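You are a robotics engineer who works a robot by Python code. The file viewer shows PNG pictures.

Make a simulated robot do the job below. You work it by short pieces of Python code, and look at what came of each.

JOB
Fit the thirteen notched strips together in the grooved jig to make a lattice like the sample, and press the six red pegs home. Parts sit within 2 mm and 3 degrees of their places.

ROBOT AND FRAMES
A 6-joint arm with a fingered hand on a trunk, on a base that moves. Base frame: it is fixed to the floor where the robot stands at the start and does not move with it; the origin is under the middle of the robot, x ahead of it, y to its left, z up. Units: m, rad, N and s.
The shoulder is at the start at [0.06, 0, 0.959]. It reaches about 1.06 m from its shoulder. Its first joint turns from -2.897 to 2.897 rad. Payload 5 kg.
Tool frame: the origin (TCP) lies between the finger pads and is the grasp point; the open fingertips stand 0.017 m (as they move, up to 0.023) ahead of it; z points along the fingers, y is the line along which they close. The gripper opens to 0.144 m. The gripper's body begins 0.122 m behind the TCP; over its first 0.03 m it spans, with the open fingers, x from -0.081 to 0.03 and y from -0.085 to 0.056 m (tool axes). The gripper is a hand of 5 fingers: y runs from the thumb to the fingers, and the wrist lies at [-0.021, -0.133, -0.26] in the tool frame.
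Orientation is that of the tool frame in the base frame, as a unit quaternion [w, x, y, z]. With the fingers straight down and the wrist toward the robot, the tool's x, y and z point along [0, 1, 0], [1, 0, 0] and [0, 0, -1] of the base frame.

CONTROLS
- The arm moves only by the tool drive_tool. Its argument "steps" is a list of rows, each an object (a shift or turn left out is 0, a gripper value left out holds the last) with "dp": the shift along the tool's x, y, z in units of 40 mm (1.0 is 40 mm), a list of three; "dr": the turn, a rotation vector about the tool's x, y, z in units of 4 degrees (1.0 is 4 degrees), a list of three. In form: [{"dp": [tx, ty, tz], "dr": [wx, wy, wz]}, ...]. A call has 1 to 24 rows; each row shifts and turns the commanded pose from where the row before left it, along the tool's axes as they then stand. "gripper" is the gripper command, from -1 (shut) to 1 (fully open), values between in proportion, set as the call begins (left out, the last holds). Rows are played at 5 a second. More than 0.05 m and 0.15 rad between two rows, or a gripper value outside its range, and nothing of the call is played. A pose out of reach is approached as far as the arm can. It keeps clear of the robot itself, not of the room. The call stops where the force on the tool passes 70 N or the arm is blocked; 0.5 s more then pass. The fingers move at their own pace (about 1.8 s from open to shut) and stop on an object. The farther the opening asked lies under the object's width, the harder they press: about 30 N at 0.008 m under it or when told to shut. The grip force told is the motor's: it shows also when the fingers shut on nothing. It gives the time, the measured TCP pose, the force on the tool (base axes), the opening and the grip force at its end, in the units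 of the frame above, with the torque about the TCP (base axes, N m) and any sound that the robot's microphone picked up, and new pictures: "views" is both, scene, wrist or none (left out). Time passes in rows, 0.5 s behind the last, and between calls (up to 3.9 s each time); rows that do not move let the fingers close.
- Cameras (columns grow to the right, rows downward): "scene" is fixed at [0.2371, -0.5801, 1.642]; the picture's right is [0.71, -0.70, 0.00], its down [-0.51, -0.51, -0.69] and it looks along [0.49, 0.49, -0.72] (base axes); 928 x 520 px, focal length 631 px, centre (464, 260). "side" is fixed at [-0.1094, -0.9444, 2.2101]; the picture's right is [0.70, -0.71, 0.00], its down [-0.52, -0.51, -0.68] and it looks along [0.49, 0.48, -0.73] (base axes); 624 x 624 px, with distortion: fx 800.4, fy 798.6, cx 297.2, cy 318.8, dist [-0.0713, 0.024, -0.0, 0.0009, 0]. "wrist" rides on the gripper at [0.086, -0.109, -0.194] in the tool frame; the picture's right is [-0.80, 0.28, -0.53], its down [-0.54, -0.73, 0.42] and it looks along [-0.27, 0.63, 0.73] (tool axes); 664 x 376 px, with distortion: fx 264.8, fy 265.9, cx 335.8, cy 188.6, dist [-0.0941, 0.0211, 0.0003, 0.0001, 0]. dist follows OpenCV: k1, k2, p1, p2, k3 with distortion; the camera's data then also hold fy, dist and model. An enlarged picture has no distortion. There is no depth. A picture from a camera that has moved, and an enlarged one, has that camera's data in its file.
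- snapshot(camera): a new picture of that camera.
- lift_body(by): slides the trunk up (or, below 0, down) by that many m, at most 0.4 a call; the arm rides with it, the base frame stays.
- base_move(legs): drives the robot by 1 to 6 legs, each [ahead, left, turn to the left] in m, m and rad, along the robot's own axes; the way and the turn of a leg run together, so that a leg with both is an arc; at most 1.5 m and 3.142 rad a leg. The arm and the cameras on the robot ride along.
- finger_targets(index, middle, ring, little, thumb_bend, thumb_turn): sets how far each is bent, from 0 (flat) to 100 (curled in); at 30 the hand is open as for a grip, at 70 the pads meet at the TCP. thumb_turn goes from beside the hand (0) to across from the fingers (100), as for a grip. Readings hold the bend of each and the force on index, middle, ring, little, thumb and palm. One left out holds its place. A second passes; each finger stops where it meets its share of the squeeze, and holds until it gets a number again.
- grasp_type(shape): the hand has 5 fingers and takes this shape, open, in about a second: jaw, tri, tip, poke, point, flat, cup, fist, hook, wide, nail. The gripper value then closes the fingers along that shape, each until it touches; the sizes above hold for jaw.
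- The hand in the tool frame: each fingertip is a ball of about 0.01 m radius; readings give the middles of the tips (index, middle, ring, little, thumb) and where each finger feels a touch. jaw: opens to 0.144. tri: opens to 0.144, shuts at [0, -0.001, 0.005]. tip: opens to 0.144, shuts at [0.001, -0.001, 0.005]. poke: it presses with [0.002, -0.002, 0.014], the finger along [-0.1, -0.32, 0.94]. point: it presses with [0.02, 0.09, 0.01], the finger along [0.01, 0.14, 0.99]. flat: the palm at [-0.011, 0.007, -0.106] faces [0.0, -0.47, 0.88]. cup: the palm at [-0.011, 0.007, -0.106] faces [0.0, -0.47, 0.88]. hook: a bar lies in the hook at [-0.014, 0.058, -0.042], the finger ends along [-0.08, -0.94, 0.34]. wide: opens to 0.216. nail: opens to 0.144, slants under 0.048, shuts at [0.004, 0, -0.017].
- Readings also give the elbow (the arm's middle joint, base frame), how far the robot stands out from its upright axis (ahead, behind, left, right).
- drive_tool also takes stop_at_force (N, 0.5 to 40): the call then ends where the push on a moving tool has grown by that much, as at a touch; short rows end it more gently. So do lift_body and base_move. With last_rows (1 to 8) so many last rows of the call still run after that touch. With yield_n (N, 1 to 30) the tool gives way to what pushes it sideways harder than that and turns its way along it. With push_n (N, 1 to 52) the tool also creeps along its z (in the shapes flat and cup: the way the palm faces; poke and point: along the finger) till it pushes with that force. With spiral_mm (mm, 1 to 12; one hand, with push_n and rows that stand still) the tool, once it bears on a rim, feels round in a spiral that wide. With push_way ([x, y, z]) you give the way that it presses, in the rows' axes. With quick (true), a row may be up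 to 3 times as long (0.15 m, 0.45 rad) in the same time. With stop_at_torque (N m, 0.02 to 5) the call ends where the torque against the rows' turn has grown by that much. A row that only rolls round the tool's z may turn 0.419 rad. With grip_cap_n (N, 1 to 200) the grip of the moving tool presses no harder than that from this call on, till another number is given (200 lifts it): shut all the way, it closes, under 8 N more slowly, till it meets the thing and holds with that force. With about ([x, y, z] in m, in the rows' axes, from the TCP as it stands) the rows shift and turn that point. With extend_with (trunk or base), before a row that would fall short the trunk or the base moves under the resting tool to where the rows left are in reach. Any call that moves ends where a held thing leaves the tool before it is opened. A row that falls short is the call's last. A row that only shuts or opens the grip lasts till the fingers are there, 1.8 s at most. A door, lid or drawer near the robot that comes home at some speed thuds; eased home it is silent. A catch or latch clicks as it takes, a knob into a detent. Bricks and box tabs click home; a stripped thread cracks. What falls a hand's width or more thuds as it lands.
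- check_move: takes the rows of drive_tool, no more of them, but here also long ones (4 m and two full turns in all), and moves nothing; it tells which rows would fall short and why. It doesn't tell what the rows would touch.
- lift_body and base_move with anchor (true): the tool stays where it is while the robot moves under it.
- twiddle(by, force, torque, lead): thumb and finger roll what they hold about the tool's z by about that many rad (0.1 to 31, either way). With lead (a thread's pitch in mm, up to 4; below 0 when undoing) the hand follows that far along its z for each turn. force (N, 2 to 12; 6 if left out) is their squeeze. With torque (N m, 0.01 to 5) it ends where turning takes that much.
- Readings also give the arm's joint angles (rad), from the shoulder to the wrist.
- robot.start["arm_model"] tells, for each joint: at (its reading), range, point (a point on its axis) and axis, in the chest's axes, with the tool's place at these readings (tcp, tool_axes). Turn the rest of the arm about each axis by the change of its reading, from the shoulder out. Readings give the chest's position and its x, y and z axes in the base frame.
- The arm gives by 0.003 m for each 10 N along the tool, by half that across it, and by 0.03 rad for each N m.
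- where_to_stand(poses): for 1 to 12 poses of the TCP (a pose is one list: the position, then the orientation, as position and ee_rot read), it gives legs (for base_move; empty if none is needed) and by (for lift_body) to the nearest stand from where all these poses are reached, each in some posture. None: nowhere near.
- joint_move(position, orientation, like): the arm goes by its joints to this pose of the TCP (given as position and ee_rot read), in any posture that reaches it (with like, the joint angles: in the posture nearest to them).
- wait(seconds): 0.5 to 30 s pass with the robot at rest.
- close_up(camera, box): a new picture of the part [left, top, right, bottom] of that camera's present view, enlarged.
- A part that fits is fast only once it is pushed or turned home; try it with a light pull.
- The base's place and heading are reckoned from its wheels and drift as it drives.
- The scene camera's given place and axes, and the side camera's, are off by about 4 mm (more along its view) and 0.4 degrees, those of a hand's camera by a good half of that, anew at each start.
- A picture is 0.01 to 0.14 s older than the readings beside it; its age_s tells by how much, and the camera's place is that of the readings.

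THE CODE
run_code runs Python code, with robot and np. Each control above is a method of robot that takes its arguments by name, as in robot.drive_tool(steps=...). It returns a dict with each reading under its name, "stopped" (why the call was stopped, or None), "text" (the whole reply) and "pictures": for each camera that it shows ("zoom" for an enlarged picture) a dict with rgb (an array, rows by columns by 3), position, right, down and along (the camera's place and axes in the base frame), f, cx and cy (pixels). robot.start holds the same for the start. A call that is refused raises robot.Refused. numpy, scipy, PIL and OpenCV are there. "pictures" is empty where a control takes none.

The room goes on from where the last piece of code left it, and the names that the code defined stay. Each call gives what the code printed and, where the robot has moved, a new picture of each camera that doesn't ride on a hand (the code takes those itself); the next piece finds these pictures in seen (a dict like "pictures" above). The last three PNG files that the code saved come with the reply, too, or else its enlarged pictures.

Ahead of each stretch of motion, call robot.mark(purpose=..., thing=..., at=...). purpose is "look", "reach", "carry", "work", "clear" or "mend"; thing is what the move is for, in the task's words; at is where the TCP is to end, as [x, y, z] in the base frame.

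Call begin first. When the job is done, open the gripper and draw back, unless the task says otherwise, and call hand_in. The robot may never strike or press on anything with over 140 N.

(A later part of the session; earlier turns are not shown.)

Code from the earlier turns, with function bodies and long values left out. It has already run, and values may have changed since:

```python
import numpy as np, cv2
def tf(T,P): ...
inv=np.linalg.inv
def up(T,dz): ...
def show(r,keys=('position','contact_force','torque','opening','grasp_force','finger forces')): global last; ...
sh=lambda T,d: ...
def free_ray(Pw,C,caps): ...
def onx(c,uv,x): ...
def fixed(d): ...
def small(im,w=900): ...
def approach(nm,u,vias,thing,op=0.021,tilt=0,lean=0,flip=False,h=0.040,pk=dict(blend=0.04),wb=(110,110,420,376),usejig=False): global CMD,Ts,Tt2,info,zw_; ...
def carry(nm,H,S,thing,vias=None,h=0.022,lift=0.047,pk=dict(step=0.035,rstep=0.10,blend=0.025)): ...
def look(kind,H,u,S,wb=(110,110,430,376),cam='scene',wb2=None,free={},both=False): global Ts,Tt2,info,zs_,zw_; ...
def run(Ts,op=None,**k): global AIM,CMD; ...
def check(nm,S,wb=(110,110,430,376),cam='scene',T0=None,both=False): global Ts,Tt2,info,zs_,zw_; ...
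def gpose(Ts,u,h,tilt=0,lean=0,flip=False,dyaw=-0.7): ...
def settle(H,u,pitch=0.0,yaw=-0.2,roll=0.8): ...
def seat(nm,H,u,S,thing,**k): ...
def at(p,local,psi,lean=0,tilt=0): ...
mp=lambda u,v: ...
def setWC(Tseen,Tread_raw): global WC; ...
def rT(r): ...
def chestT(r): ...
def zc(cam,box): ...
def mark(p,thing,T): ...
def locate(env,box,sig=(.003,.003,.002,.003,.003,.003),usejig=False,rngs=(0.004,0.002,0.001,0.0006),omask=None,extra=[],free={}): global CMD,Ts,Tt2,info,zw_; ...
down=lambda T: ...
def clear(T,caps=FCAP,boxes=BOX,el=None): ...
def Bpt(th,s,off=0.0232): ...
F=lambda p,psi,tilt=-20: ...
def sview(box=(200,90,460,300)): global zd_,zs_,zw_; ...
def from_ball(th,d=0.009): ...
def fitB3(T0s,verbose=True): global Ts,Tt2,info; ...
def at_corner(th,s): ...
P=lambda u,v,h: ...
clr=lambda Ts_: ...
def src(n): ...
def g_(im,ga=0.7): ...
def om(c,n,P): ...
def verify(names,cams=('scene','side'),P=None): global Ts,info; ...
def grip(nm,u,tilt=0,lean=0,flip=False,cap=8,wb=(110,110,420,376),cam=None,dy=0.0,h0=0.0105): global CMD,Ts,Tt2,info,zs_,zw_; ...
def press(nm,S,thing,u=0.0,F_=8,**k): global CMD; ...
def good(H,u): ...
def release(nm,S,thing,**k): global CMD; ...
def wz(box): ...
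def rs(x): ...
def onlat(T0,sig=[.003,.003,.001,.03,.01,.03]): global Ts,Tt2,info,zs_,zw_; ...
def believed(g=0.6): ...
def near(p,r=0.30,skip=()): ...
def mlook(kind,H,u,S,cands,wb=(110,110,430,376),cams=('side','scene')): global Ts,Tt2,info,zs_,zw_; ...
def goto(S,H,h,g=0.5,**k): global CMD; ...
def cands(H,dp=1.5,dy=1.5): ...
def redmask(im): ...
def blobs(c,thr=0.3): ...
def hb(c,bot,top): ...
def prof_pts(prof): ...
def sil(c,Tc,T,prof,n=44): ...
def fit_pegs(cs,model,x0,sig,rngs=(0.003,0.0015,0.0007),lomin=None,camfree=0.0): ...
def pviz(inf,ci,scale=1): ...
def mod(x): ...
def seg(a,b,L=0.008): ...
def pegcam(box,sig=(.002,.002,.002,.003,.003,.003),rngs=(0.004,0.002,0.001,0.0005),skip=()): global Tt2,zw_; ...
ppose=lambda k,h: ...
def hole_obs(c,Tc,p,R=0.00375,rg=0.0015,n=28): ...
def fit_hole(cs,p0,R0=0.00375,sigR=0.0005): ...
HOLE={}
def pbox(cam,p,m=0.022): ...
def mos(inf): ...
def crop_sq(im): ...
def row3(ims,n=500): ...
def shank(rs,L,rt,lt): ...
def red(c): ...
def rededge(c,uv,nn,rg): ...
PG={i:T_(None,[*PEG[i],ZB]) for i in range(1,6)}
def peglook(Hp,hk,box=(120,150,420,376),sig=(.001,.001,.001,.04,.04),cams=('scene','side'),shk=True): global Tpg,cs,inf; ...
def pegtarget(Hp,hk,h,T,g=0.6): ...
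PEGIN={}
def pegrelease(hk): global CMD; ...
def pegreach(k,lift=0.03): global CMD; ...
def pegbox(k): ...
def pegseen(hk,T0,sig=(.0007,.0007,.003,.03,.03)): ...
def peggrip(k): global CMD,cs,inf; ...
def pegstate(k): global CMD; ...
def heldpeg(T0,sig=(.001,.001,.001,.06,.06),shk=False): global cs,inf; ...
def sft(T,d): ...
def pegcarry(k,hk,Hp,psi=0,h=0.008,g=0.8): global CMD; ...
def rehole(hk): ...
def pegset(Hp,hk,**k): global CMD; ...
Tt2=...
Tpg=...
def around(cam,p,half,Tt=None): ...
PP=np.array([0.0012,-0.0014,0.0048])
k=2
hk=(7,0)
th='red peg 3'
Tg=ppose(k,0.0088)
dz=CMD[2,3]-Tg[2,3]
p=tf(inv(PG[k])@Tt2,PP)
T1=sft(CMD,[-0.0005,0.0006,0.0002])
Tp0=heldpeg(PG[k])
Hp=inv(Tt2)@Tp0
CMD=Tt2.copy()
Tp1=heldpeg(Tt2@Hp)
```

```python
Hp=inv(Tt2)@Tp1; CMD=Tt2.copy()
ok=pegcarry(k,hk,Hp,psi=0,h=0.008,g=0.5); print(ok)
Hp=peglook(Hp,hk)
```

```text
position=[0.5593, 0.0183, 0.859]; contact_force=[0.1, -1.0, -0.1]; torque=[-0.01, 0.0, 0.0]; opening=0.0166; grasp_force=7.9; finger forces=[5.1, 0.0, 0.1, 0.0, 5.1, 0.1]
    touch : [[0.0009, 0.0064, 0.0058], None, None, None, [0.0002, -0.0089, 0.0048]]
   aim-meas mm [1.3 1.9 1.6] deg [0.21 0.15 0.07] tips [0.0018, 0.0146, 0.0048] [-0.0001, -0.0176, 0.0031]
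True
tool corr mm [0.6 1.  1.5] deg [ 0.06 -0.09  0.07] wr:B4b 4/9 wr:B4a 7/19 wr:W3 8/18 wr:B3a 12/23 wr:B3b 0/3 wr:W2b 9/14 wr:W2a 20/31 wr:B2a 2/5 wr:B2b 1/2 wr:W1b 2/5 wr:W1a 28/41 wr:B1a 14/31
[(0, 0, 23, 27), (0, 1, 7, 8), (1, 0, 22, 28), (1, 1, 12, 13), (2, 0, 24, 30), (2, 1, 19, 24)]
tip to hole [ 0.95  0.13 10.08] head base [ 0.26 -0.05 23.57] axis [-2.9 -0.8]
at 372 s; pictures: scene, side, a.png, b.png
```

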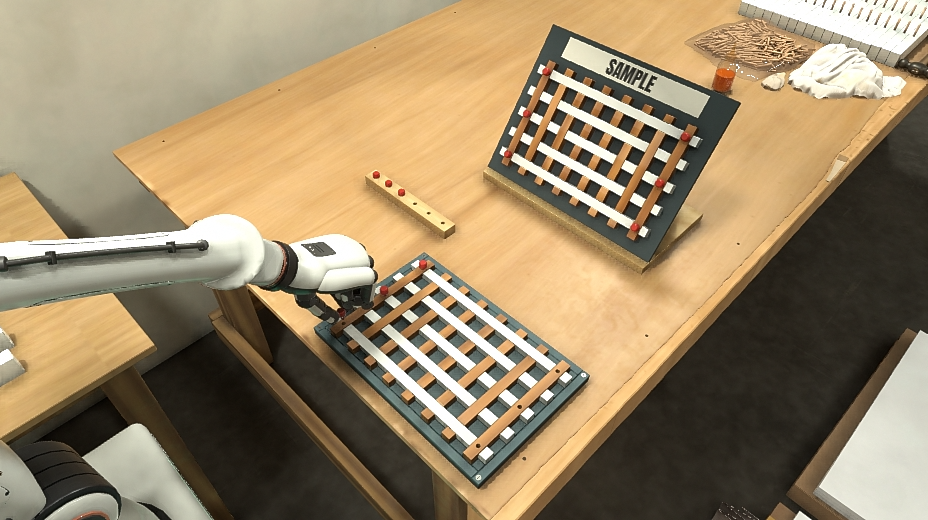

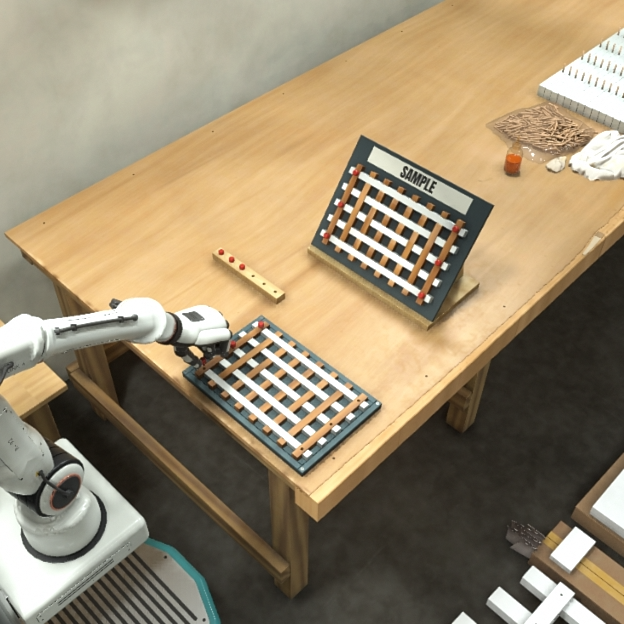

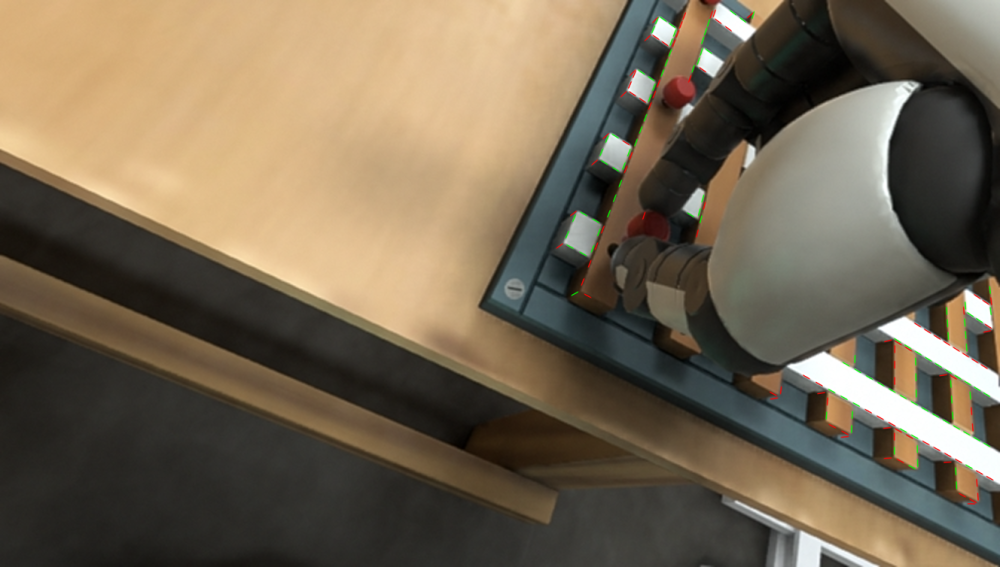

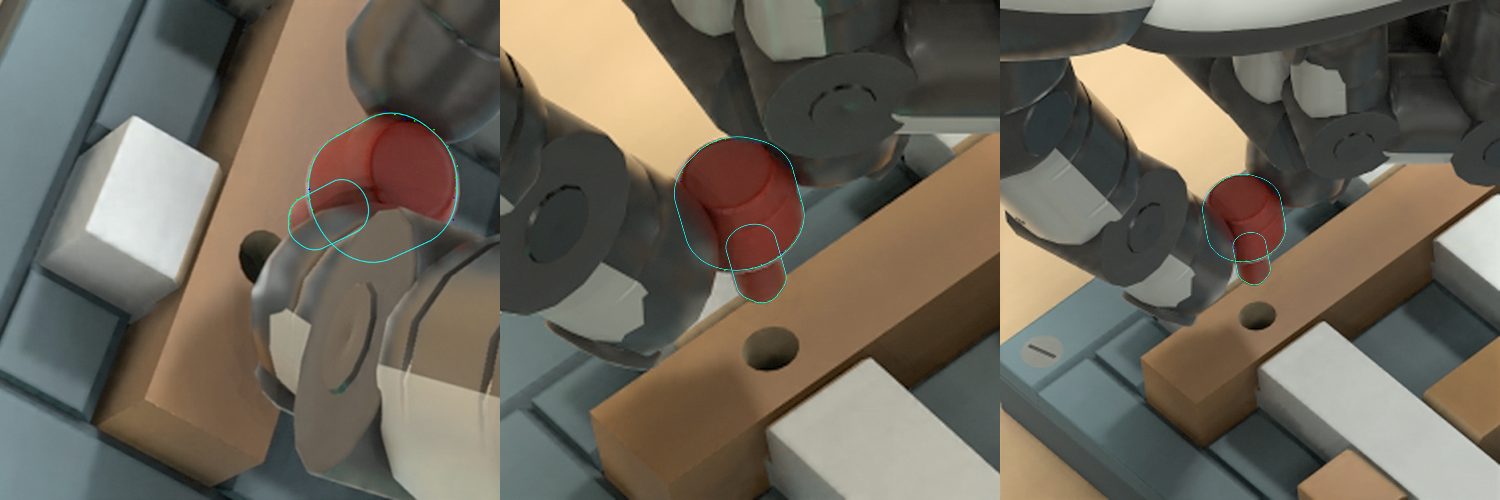

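```python
Hp,ok=pegset(Hp,hk); print(ok)
print(np.round(tf(inv(Tpg)@Tt2,np.array(last['fingertips'])[[0,4]])*1e3,1))
```

```text
hole moved [-0.25 -0.55  0.  ] (56, 56)
   seen-aim mm [-0.5  0.1 -1. ] deg [-0.08 -0.28  0.19]
position=[0.5584, 0.0179, 0.8499]; contact_force=[0.4, 0.2, -0.1]; torque=[0.01, 0.01, -0.01]; opening=0.017; grasp_force=7.6; finger forces=[5.1, 0.1, 0.1, 0.2, 5.1, 0.0]
    touch : [[0.0006, 0.0064, 0.0048], None, None, None, [0.0014, -0.0099, 0.005]]
   aim-meas mm [ 0.6  2.2 -0.4] deg [0.17 0.08 0.06] tips [0.0018, 0.0146, 0.0048] [0.0012, -0.0183, 0.0027]
tool corr mm [0.8 1.2 0.9] deg [ 0.11 -0.09  0.14] wr:B4b 4/9 wr:B4a 7/19 wr:W3 6/13 wr:B3a 12/23 wr:B3b 0/3 wr:W2b 7/11 wr:W2a 17/28 wr:B2a 1/3 wr:W1b 0/1 wr:W1a 26/39 wr:B1a 13/29
[(0, 0, 11, 26), (1, 0, 26, 29), (1, 1, 13, 14), (2, 0, 24, 28), (2, 1, 17, 19)]
tip to hole [0.15 0.36 1.43] head base [-0.24  0.4  14.92] axis [-1.6  0.2]
   seen-aim mm [0.2 0.5 0.5] deg [ 0.03 -0.12  0.04]
STOP: stopped in row 5: the force on the tool changed by as much as was asked; the commanded pos; position=[0.5582, 0.0173, 0.8452]; contact_force=[-0.5, -0.3, -1.0]; torque=[-0.02, 0.01, -0.02]; opening=0.0171; grasp_force=8.5; finger forces=[5.2, 0.0, 0.0, 0.0, 5.5, 0.0]
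    touch : [[0.0012, 0.0065, 0.0052], None, None, None, [0.0018, -0.0091, 0.0036]]
   aim-meas mm [1.1 2.6 5.1] deg [ 0.19 -0.02  0.1 ] tips [0.0018, 0.0146, 0.0048] [0.0008, -0.0175, 0.0036]
tool corr mm [0.5 1.6 0.9] deg [0.03 0.09 0.04] wr:B4b 5/10 wr:B4a 12/19 wr:W3 6/12 wr:B3a 12/19 wr:B3b 1/3 wr:W2b 8/10 wr:W2a 16/26 wr:W1b 1/1 wr:W1a 22/38 wr:B1a 11/26
[(0, 0, 15, 25), (1, 0, 26, 30), (2, 0, 25, 29)]
tip to hole [ 0.45  0.52 -3.78] head base [ 0.25 -0.3   9.7 ] axis [-0.9 -3.5]
position=[0.5606, 0.018, 0.84]; contact_force=[-0.6, -0.4, 6.3]; torque=[0.0, 0.06, 0.0]; opening=0.0172; grasp_force=7.9; finger forces=[5.4, 0.1, 0.0, 0.0, 7.9, 0.0]
    mean force : [-0.69, 0.07, 5.64]
    touch : [[0.001, 0.0052, 0.0044], None, None, None, [0.0022, -0.0118, 0.0073]]
   aim-meas mm [ 0.1  0.2 -0.4] deg [0.19 0.01 0.02] tips [0.0018, 0.0146, 0.0048] [0.0003, -0.0169, 0.0032]
tool corr mm [0.3 0.6 0.1] deg [-0.03  0.02  0.17] wr:B4b 4/10 wr:B4a 11/19 wr:W3 6/10 wr:B3a 8/14 wr:B3b 1/5 wr:W2b 6/9 wr:W2a 16/24 wr:W1b 0/0 wr:W1a 23/39 wr:B1a 13/25
[(0, 0, 18, 27), (1, 0, 22, 27), (2, 0, 25, 31)]
tip to hole [ 1.72  1.21 -7.4 ] head base [1.21 0.28 6.06] axis [-2.1 -3.9]
True
[[ 16.3   0.5   7.4]
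 [-15.2  -0.7   9. ]]
at 376 s; pictures: scene, side, a.png, b.png
```

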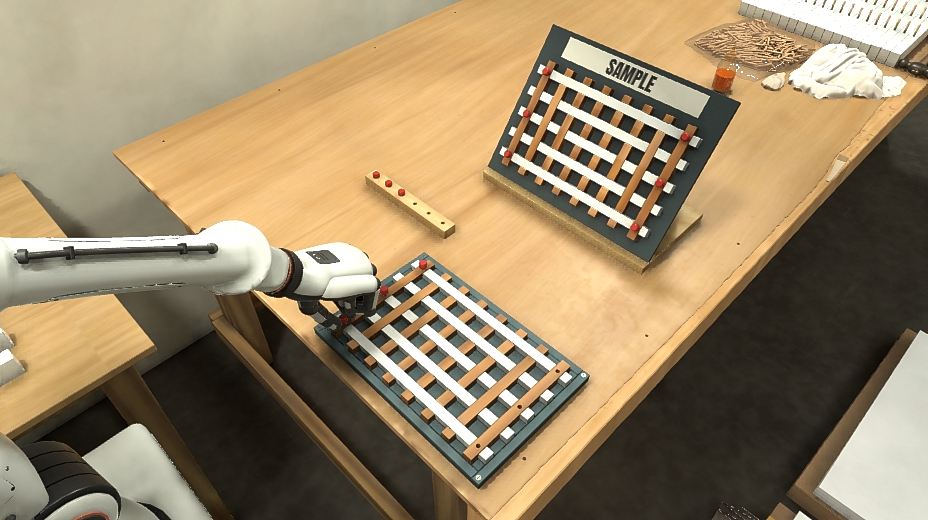

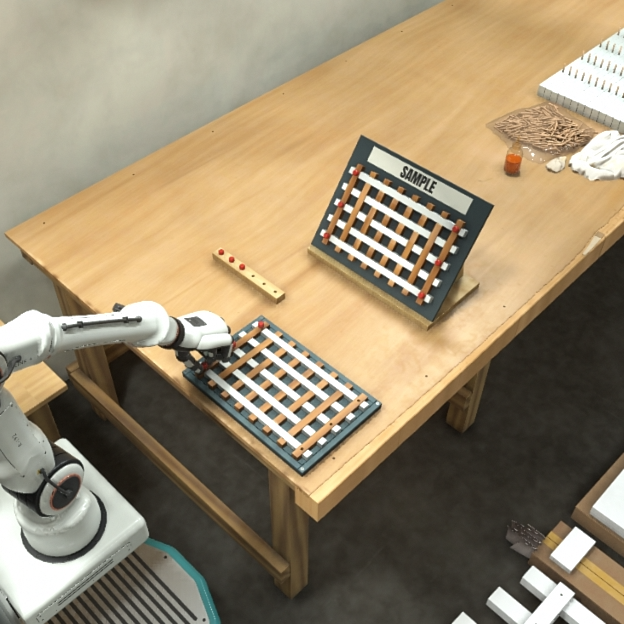

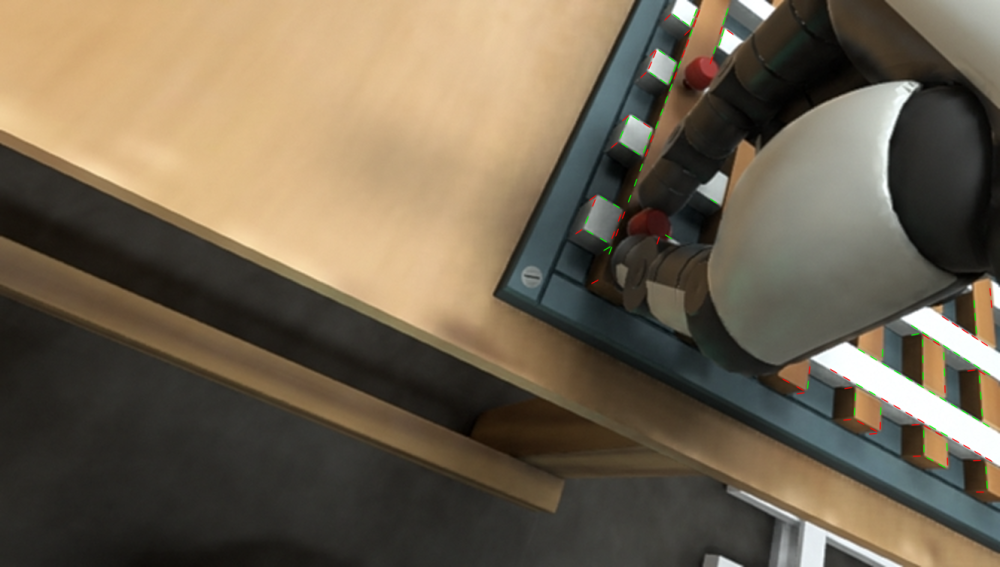

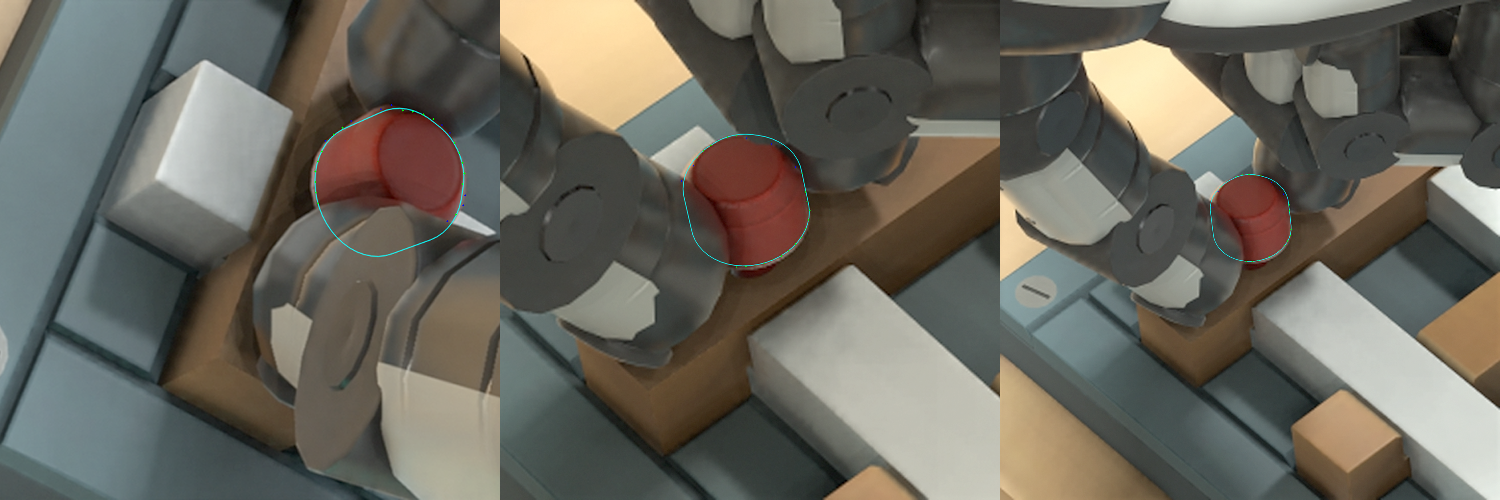

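```python
pegrelease(hk)
PEGIN[hk],_,_=pegseen(hk,Tpg)
k=3; hk=(0,4); th='red peg 4'
CMD=rT(last)
p=pegreach(k,lift=0.032)
```

```text
position=[0.5601, 0.0178, 0.8399]; contact_force=[0.4, -0.6, 1.2]; torque=[0.01, 0.08, 0.04]; opening=0.0222; grasp_force=0.1; finger forces=[0.0, 0.1, 0.0, 0.1, 1.1, 0.0]
    mean force : [0.37, 0.24, 1.71]
    touch : [None, None, None, None, [0.0057, -0.0227, 0.0165]]
   aim-meas mm [ 1.2  1.5 -2.6] deg [-0.    0.12  0.03] tips [0.0013, 0.0173, 0.0053] [0.0, -0.0198, 0.0031]
(7, 0) head base [1.11 0.3  5.73] axis [-1.5 -3.8] [(25, 26), (31, 34)]
position=[0.8462, 0.2079, 0.8491]; contact_force=[-0.7, -0.3, 0.3]; torque=[-0.01, -0.01, 0.0]; opening=0.0237; grasp_force=0.0; finger forces=[0.0, 0.1, 0.0, 0.1, 0.0, 0.0]
   aim-meas mm [-1.5  1.9 -0.9] deg [-0.43  0.08  0.04] tips [0.0004, 0.0216, 0.0055] [0.0, -0.0228, 0.0041]
tool corr mm [ 0.1  0.1 -0.6] deg [ 0.07 -0.04 -0.08] [(3, 16, 25), (4, 41, 44), (5, 44, 44), ('blk', 40, 41)]
   seen-aim mm [ 1.6 -0.2  1.5] deg [ 0.39 -0.05 -0.1 ]
pinch in peg frame [-0.3  1.6 27.5]
at 380 s; pictures: scene, side, a.png
```

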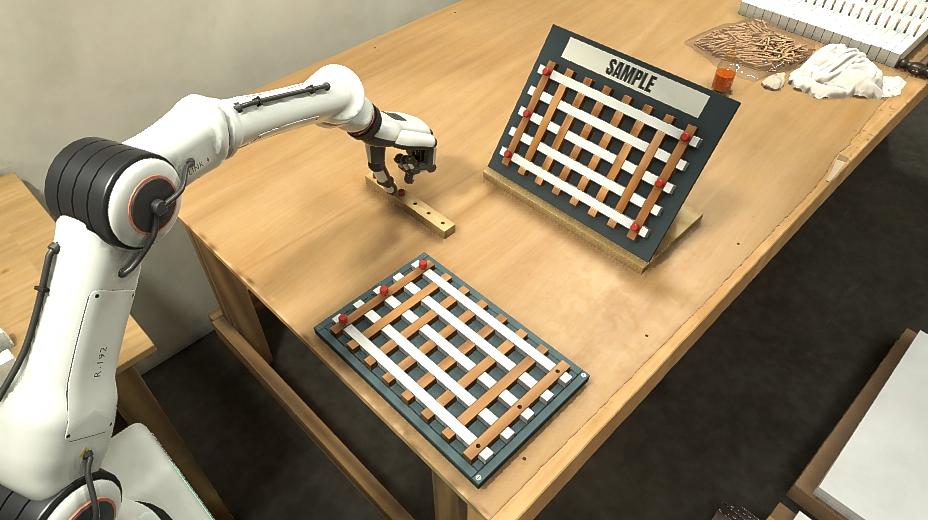

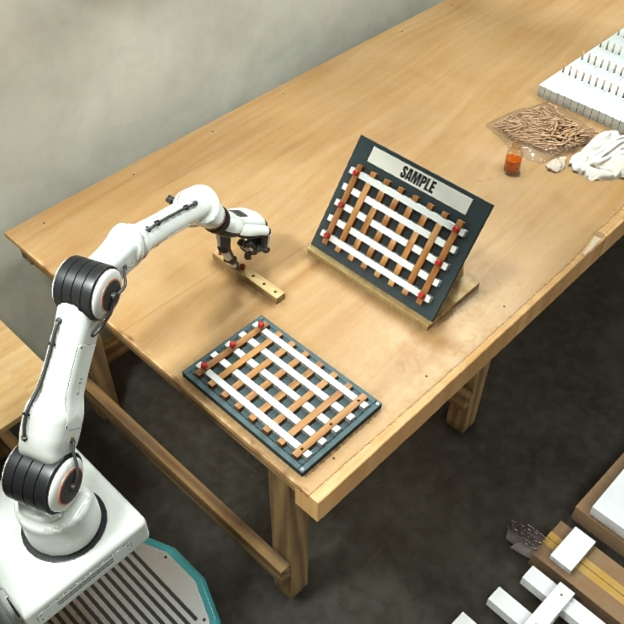

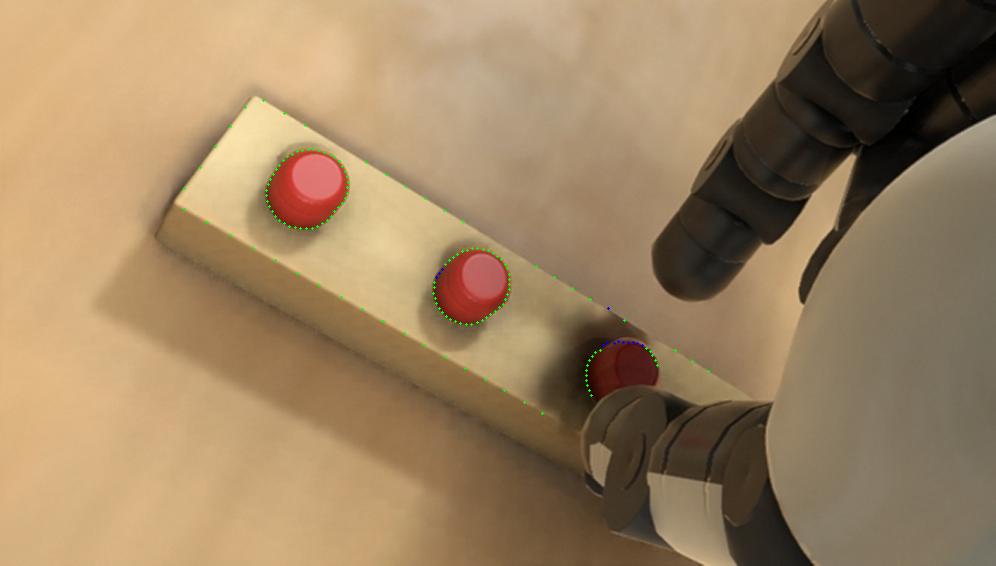

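```python
Tg=ppose(k,0.0086); dz=CMD[2,3]-Tg[2,3]
r=run([up(Tg,dz*f) for f in (0.8,0.52,0.25,0.06,0)],stop_at_force=3)
bl=pegstate(k); p=tf(inv(PG[k])@Tt2,PP); print('pinch in peg frame',np.round(p*1e3,1))
```

```text
position=[0.8465, 0.2064, 0.8294]; contact_force=[-0.4, 0.5, 0.8]; torque=[-0.02, 0.03, -0.01]; opening=0.0232; grasp_force=0.0; finger forces=[0.0, 0.1, 0.1, 0.0, 1.3, 0.1]
    touch : [None, None, None, None, [-0.0003, -0.0175, 0.0121]]
   aim-meas mm [-0.   1.6 -0.2] deg [-0.43  0.08  0.04] tips [0.0004, 0.0216, 0.0055] [0.0003, -0.0242, 0.0044]
tool corr mm [ 0.4  0.1 -0.4] deg [0.   0.04 0.03] [(4, 43, 44), (5, 44, 44), ('blk', 38, 38)]
balls [[23.8, -0.1, 8.0], [-22.0, -0.2, 8.6]] touch [[-15.3, -0.8, 0.9]]
pinch in peg frame [0.8 0.7 8.4]
at 381 s; pictures: scene, side, a.png
```

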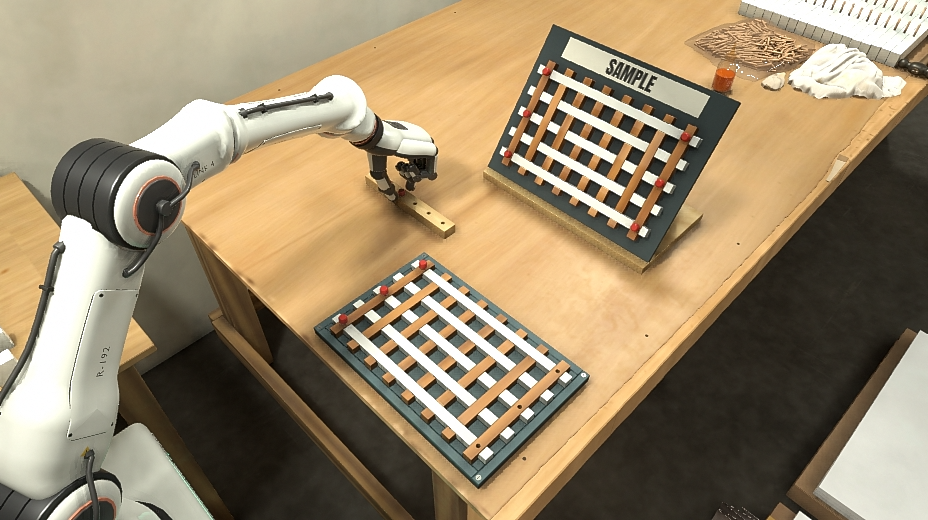

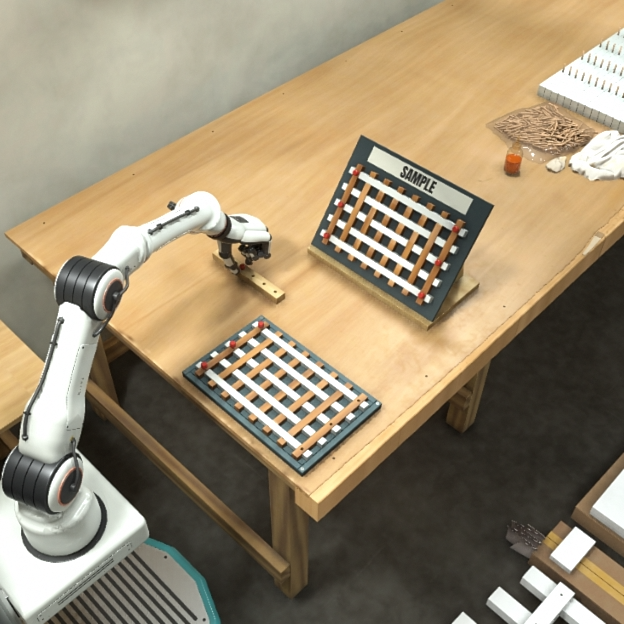

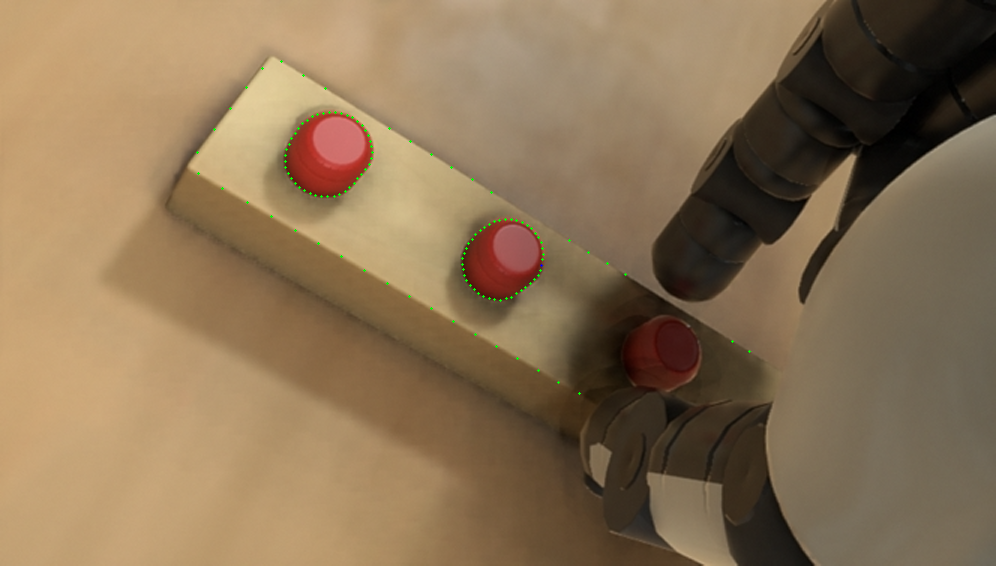

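```python
T1=sft(CMD,np.array([0.0004,0.0002,0.0087])-p)
r=run([T1]*3,op=0.0,grip_cap_n=8)
bl=pegstate(k); Tp0=heldpeg(PG[k])
```

```text
position=[0.847, 0.2065, 0.8319]; contact_force=[1.3, -0.1, 4.7]; torque=[0.02, -0.03, -0.01]; opening=0.0137; grasp_force=8.2; finger forces=[8.7, 0.1, 0.0, 0.1, 6.7, 0.0]
    mean force : [0.19, 0.21, 4.38]
    touch : [[0.001, 0.0085, 0.0088], None, None, None, [0.0003, -0.011, 0.0064]]
   aim-meas mm [0.1 1.5 2.3] deg [0.2  0.04 0.15] tips [0.0008, 0.0134, 0.0047] [-0.0001, -0.0185, 0.004]
tool corr mm [-0.7 -0.4  0.4] deg [0.03 0.04 0.04] [(4, 44, 44), (5, 44, 44), ('blk', 39, 39)]
balls [[15.4, -0.2, 11.0], [-16.5, -1.1, 11.2]] touch [[10.6, 0.0, 6.8], [-8.9, -0.7, 8.9]]
peg [ 0.14 -0.01  1.37] axis [1.5 0.3] [(0, 16, 19), (1, 25, 25), (2, 27, 28)]
balls in peg [[15.0, -0.2, 10.0], [-16.9, -1.1, 9.4]] touch [[10.3, 0.0, 5.7], [-9.3, -0.7, 7.3]]
at 383 s; pictures: scene, side, a.png, b.png
```

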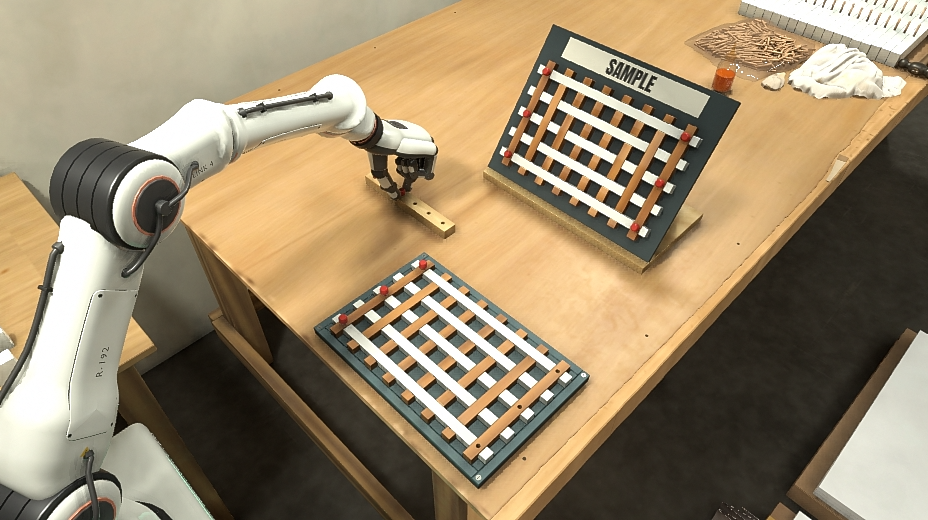

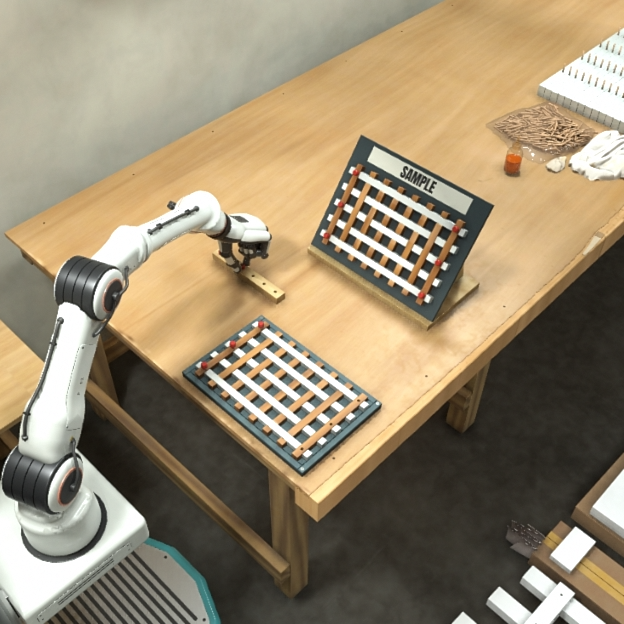

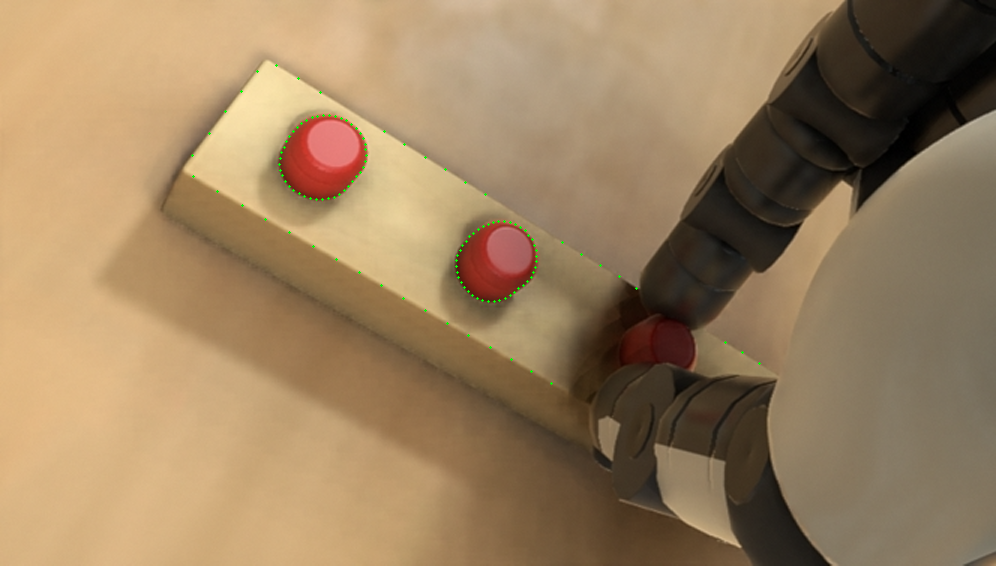

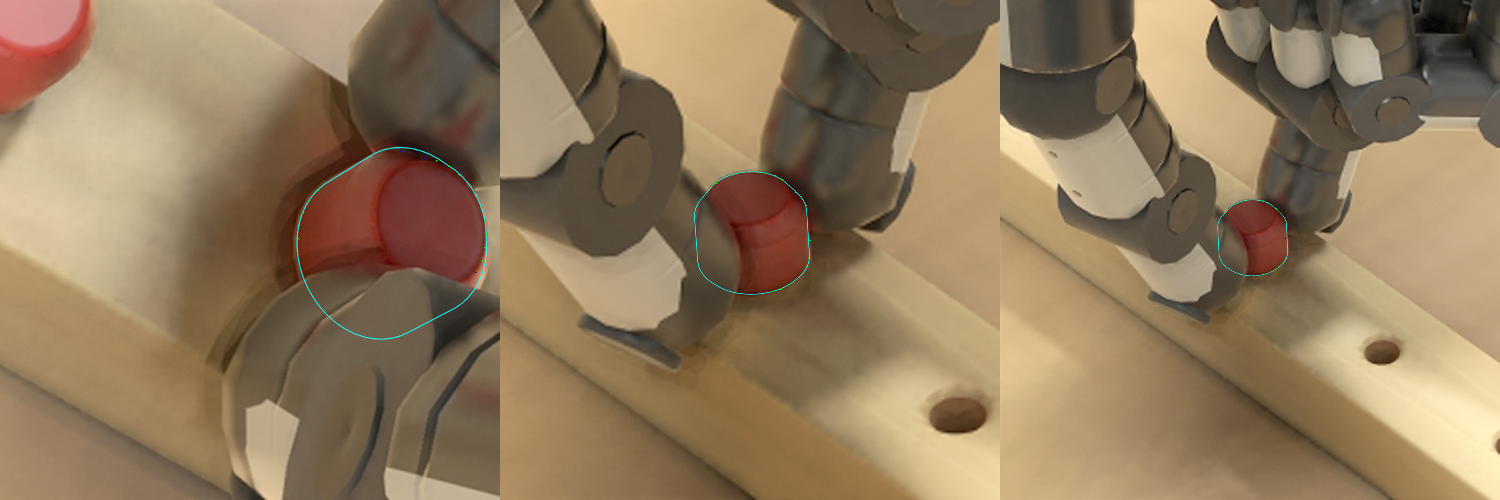

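```python
Hp=inv(Tt2)@Tp0; CMD=Tt2.copy(); mark('carry',th,HOLE[hk]+[0,0,0.02])
r=run([up(CMD,d_) for d_ in (0.0015,0.0035,0.006,0.008,0.009)])
bl=pegstate(k); Tp1=heldpeg(Tt2@Hp); print('out of block',np.round((Tp1[:3,3]-PG[k][:3,3])*1e3,1))
```

```text
position=[0.8456, 0.2059, 0.8368]; contact_force=[0.3, 0.3, -0.5]; torque=[-0.01, -0.04, 0.0]; opening=0.0124; grasp_force=8.0; finger forces=[6.1, 0.0, 0.0, 0.0, 6.2, 0.0]
    touch : [[-0.0001, 0.0058, 0.0044], None, None, None, [0.0011, -0.009, 0.0048]]
   aim-meas mm [ 0.7  3.2 -3.8] deg [-0.12  0.11  0.01] tips [0.0014, 0.0138, 0.0048] [-0.0001, -0.0185, 0.004]
tool corr mm [ 0.9 -0.3  0.5] deg [0.03 0.05 0.05] [(4, 43, 44), (5, 44, 44), ('blk', 40, 42)]
balls [[14.9, 0.0, 17.5], [-17.4, -1.5, 17.9]] touch [[6.9, -1.5, 17.8], [-7.9, -0.3, 17.2]]
peg [ 0.44 -0.07 -0.51] axis [ 2.5 -0.3] [(0, 21, 25), (1, 23, 23), (2, 18, 26)]
balls in peg [[14.9, 0.6, 10.6], [-17.4, -0.9, 9.7]] touch [[6.9, -0.9, 10.6], [-7.9, 0.3, 9.4]]
out of block [-0.4 -0.5  7.5]
at 384 s; pictures: scene, side, a.png, b.png
```

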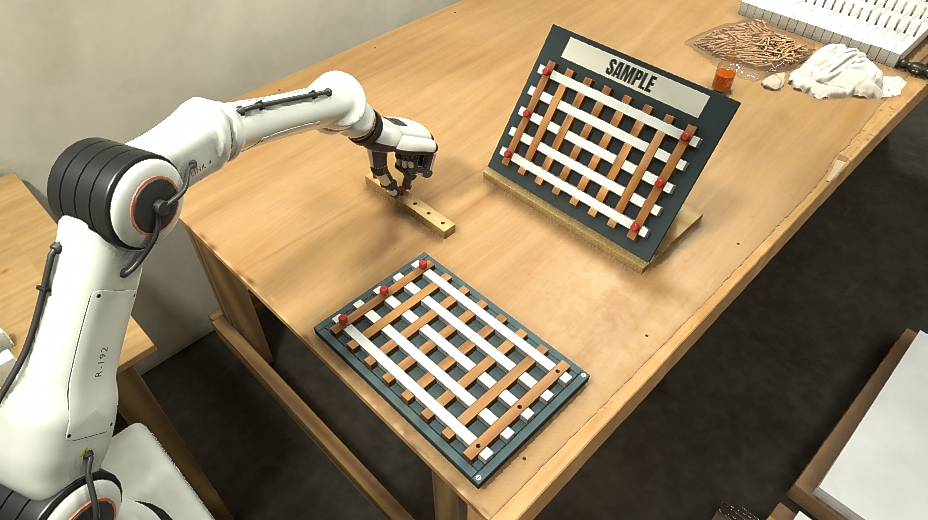

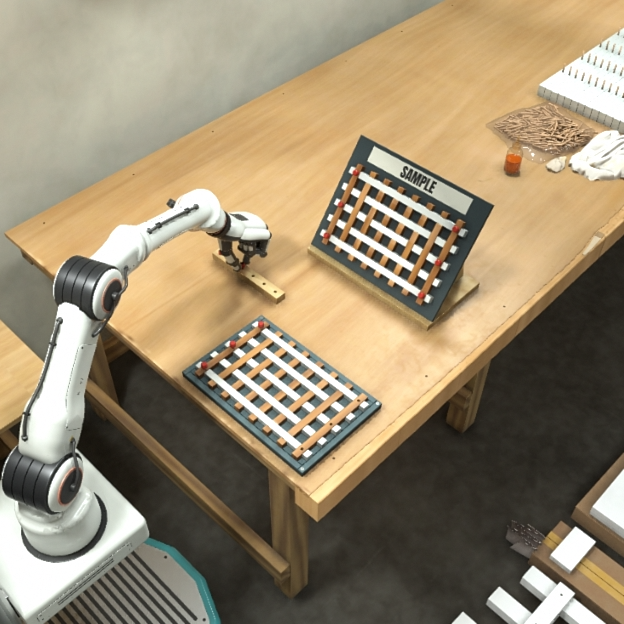

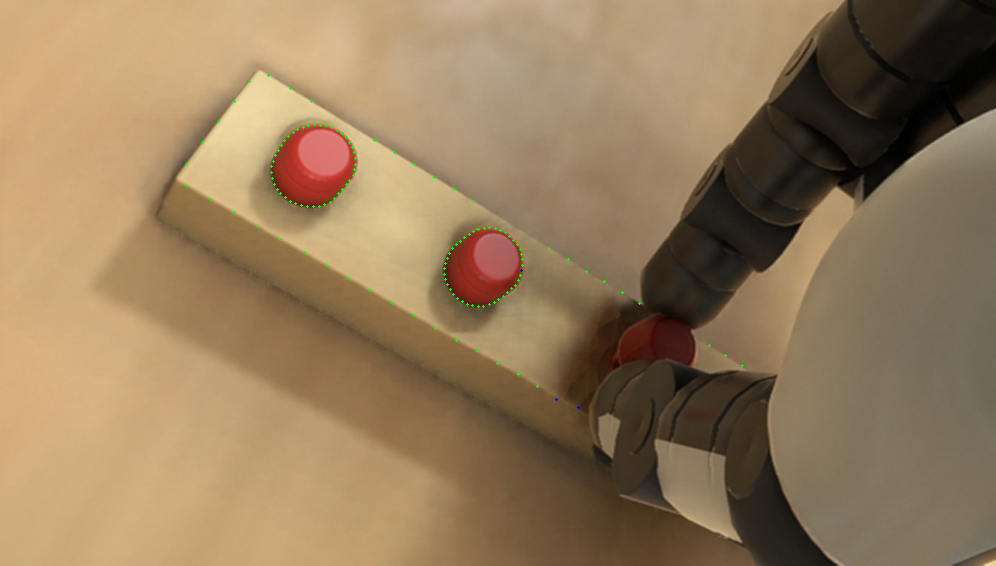

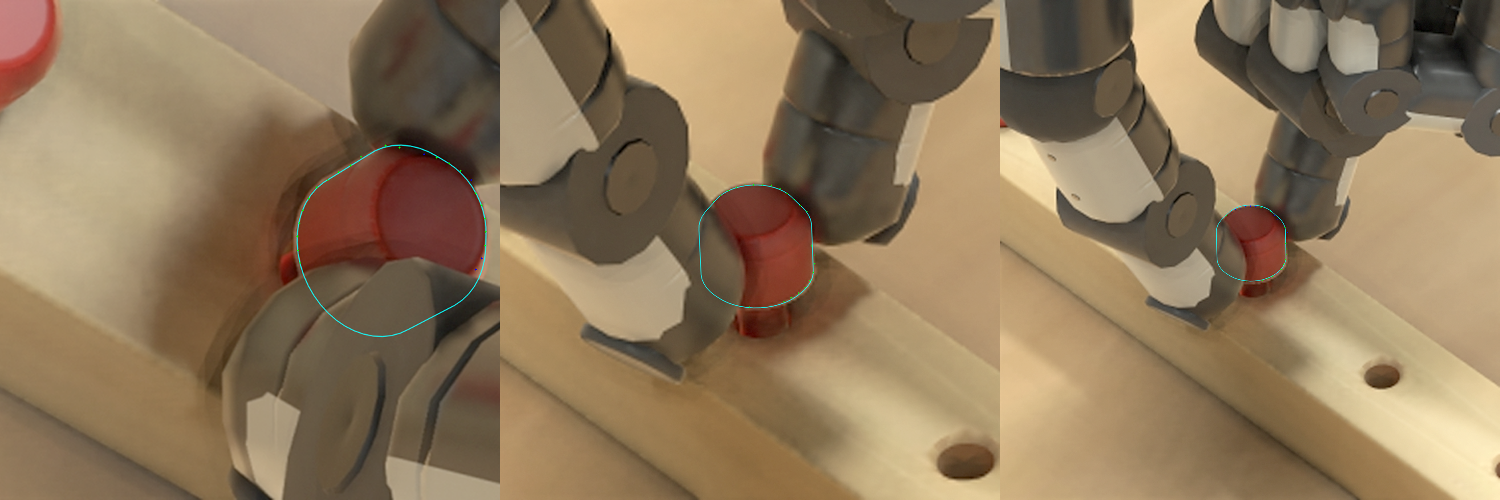

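```python
Hp=inv(Tt2)@Tp1; CMD=Tt2.copy()
ok=pegcarry(k,hk,Hp,psi=-18,h=0.007,g=0.3); print(ok)
Hp=peglook(Hp,hk)
```

```text
position=[0.739, -0.2888, 0.8563]; contact_force=[0.2, 0.3, -0.1]; torque=[0.0, -0.01, 0.03]; opening=0.0124; grasp_force=8.1; finger forces=[6.1, 0.1, 0.1, 0.1, 6.3, 0.0]
    touch : [[0.0001, 0.0061, 0.0049], None, None, None, [0.0011, -0.0092, 0.0049]]
   aim-meas mm [ 0.1 -1.3 -1.2] deg [0.5  0.13 0.25] tips [0.0014, 0.0138, 0.0048] [-0.0001, -0.0185, 0.004]
True
tool corr mm [0.9 0.5 0. ] deg [ 0.29 -0.34  0.09] wr:B4b 2/12 wr:B4a 17/28 wr:W3 40/49 wr:B3a 23/30 wr:W2b 47/54 wr:B2b 10/31 wr:W1b 44/47 wr:B1b 17/28
[(0, 0, 20, 26), (0, 1, 5, 7), (1, 0, 21, 26), (1, 1, 8, 9), (2, 0, 21, 25), (2, 1, 19, 22)]
tip to hole [ 3.46 -0.44  5.83] head base [ 3.21 -0.3  19.33] axis [-1.1  0.6]
at 391 s; pictures: scene, side, a.png, b.png
```

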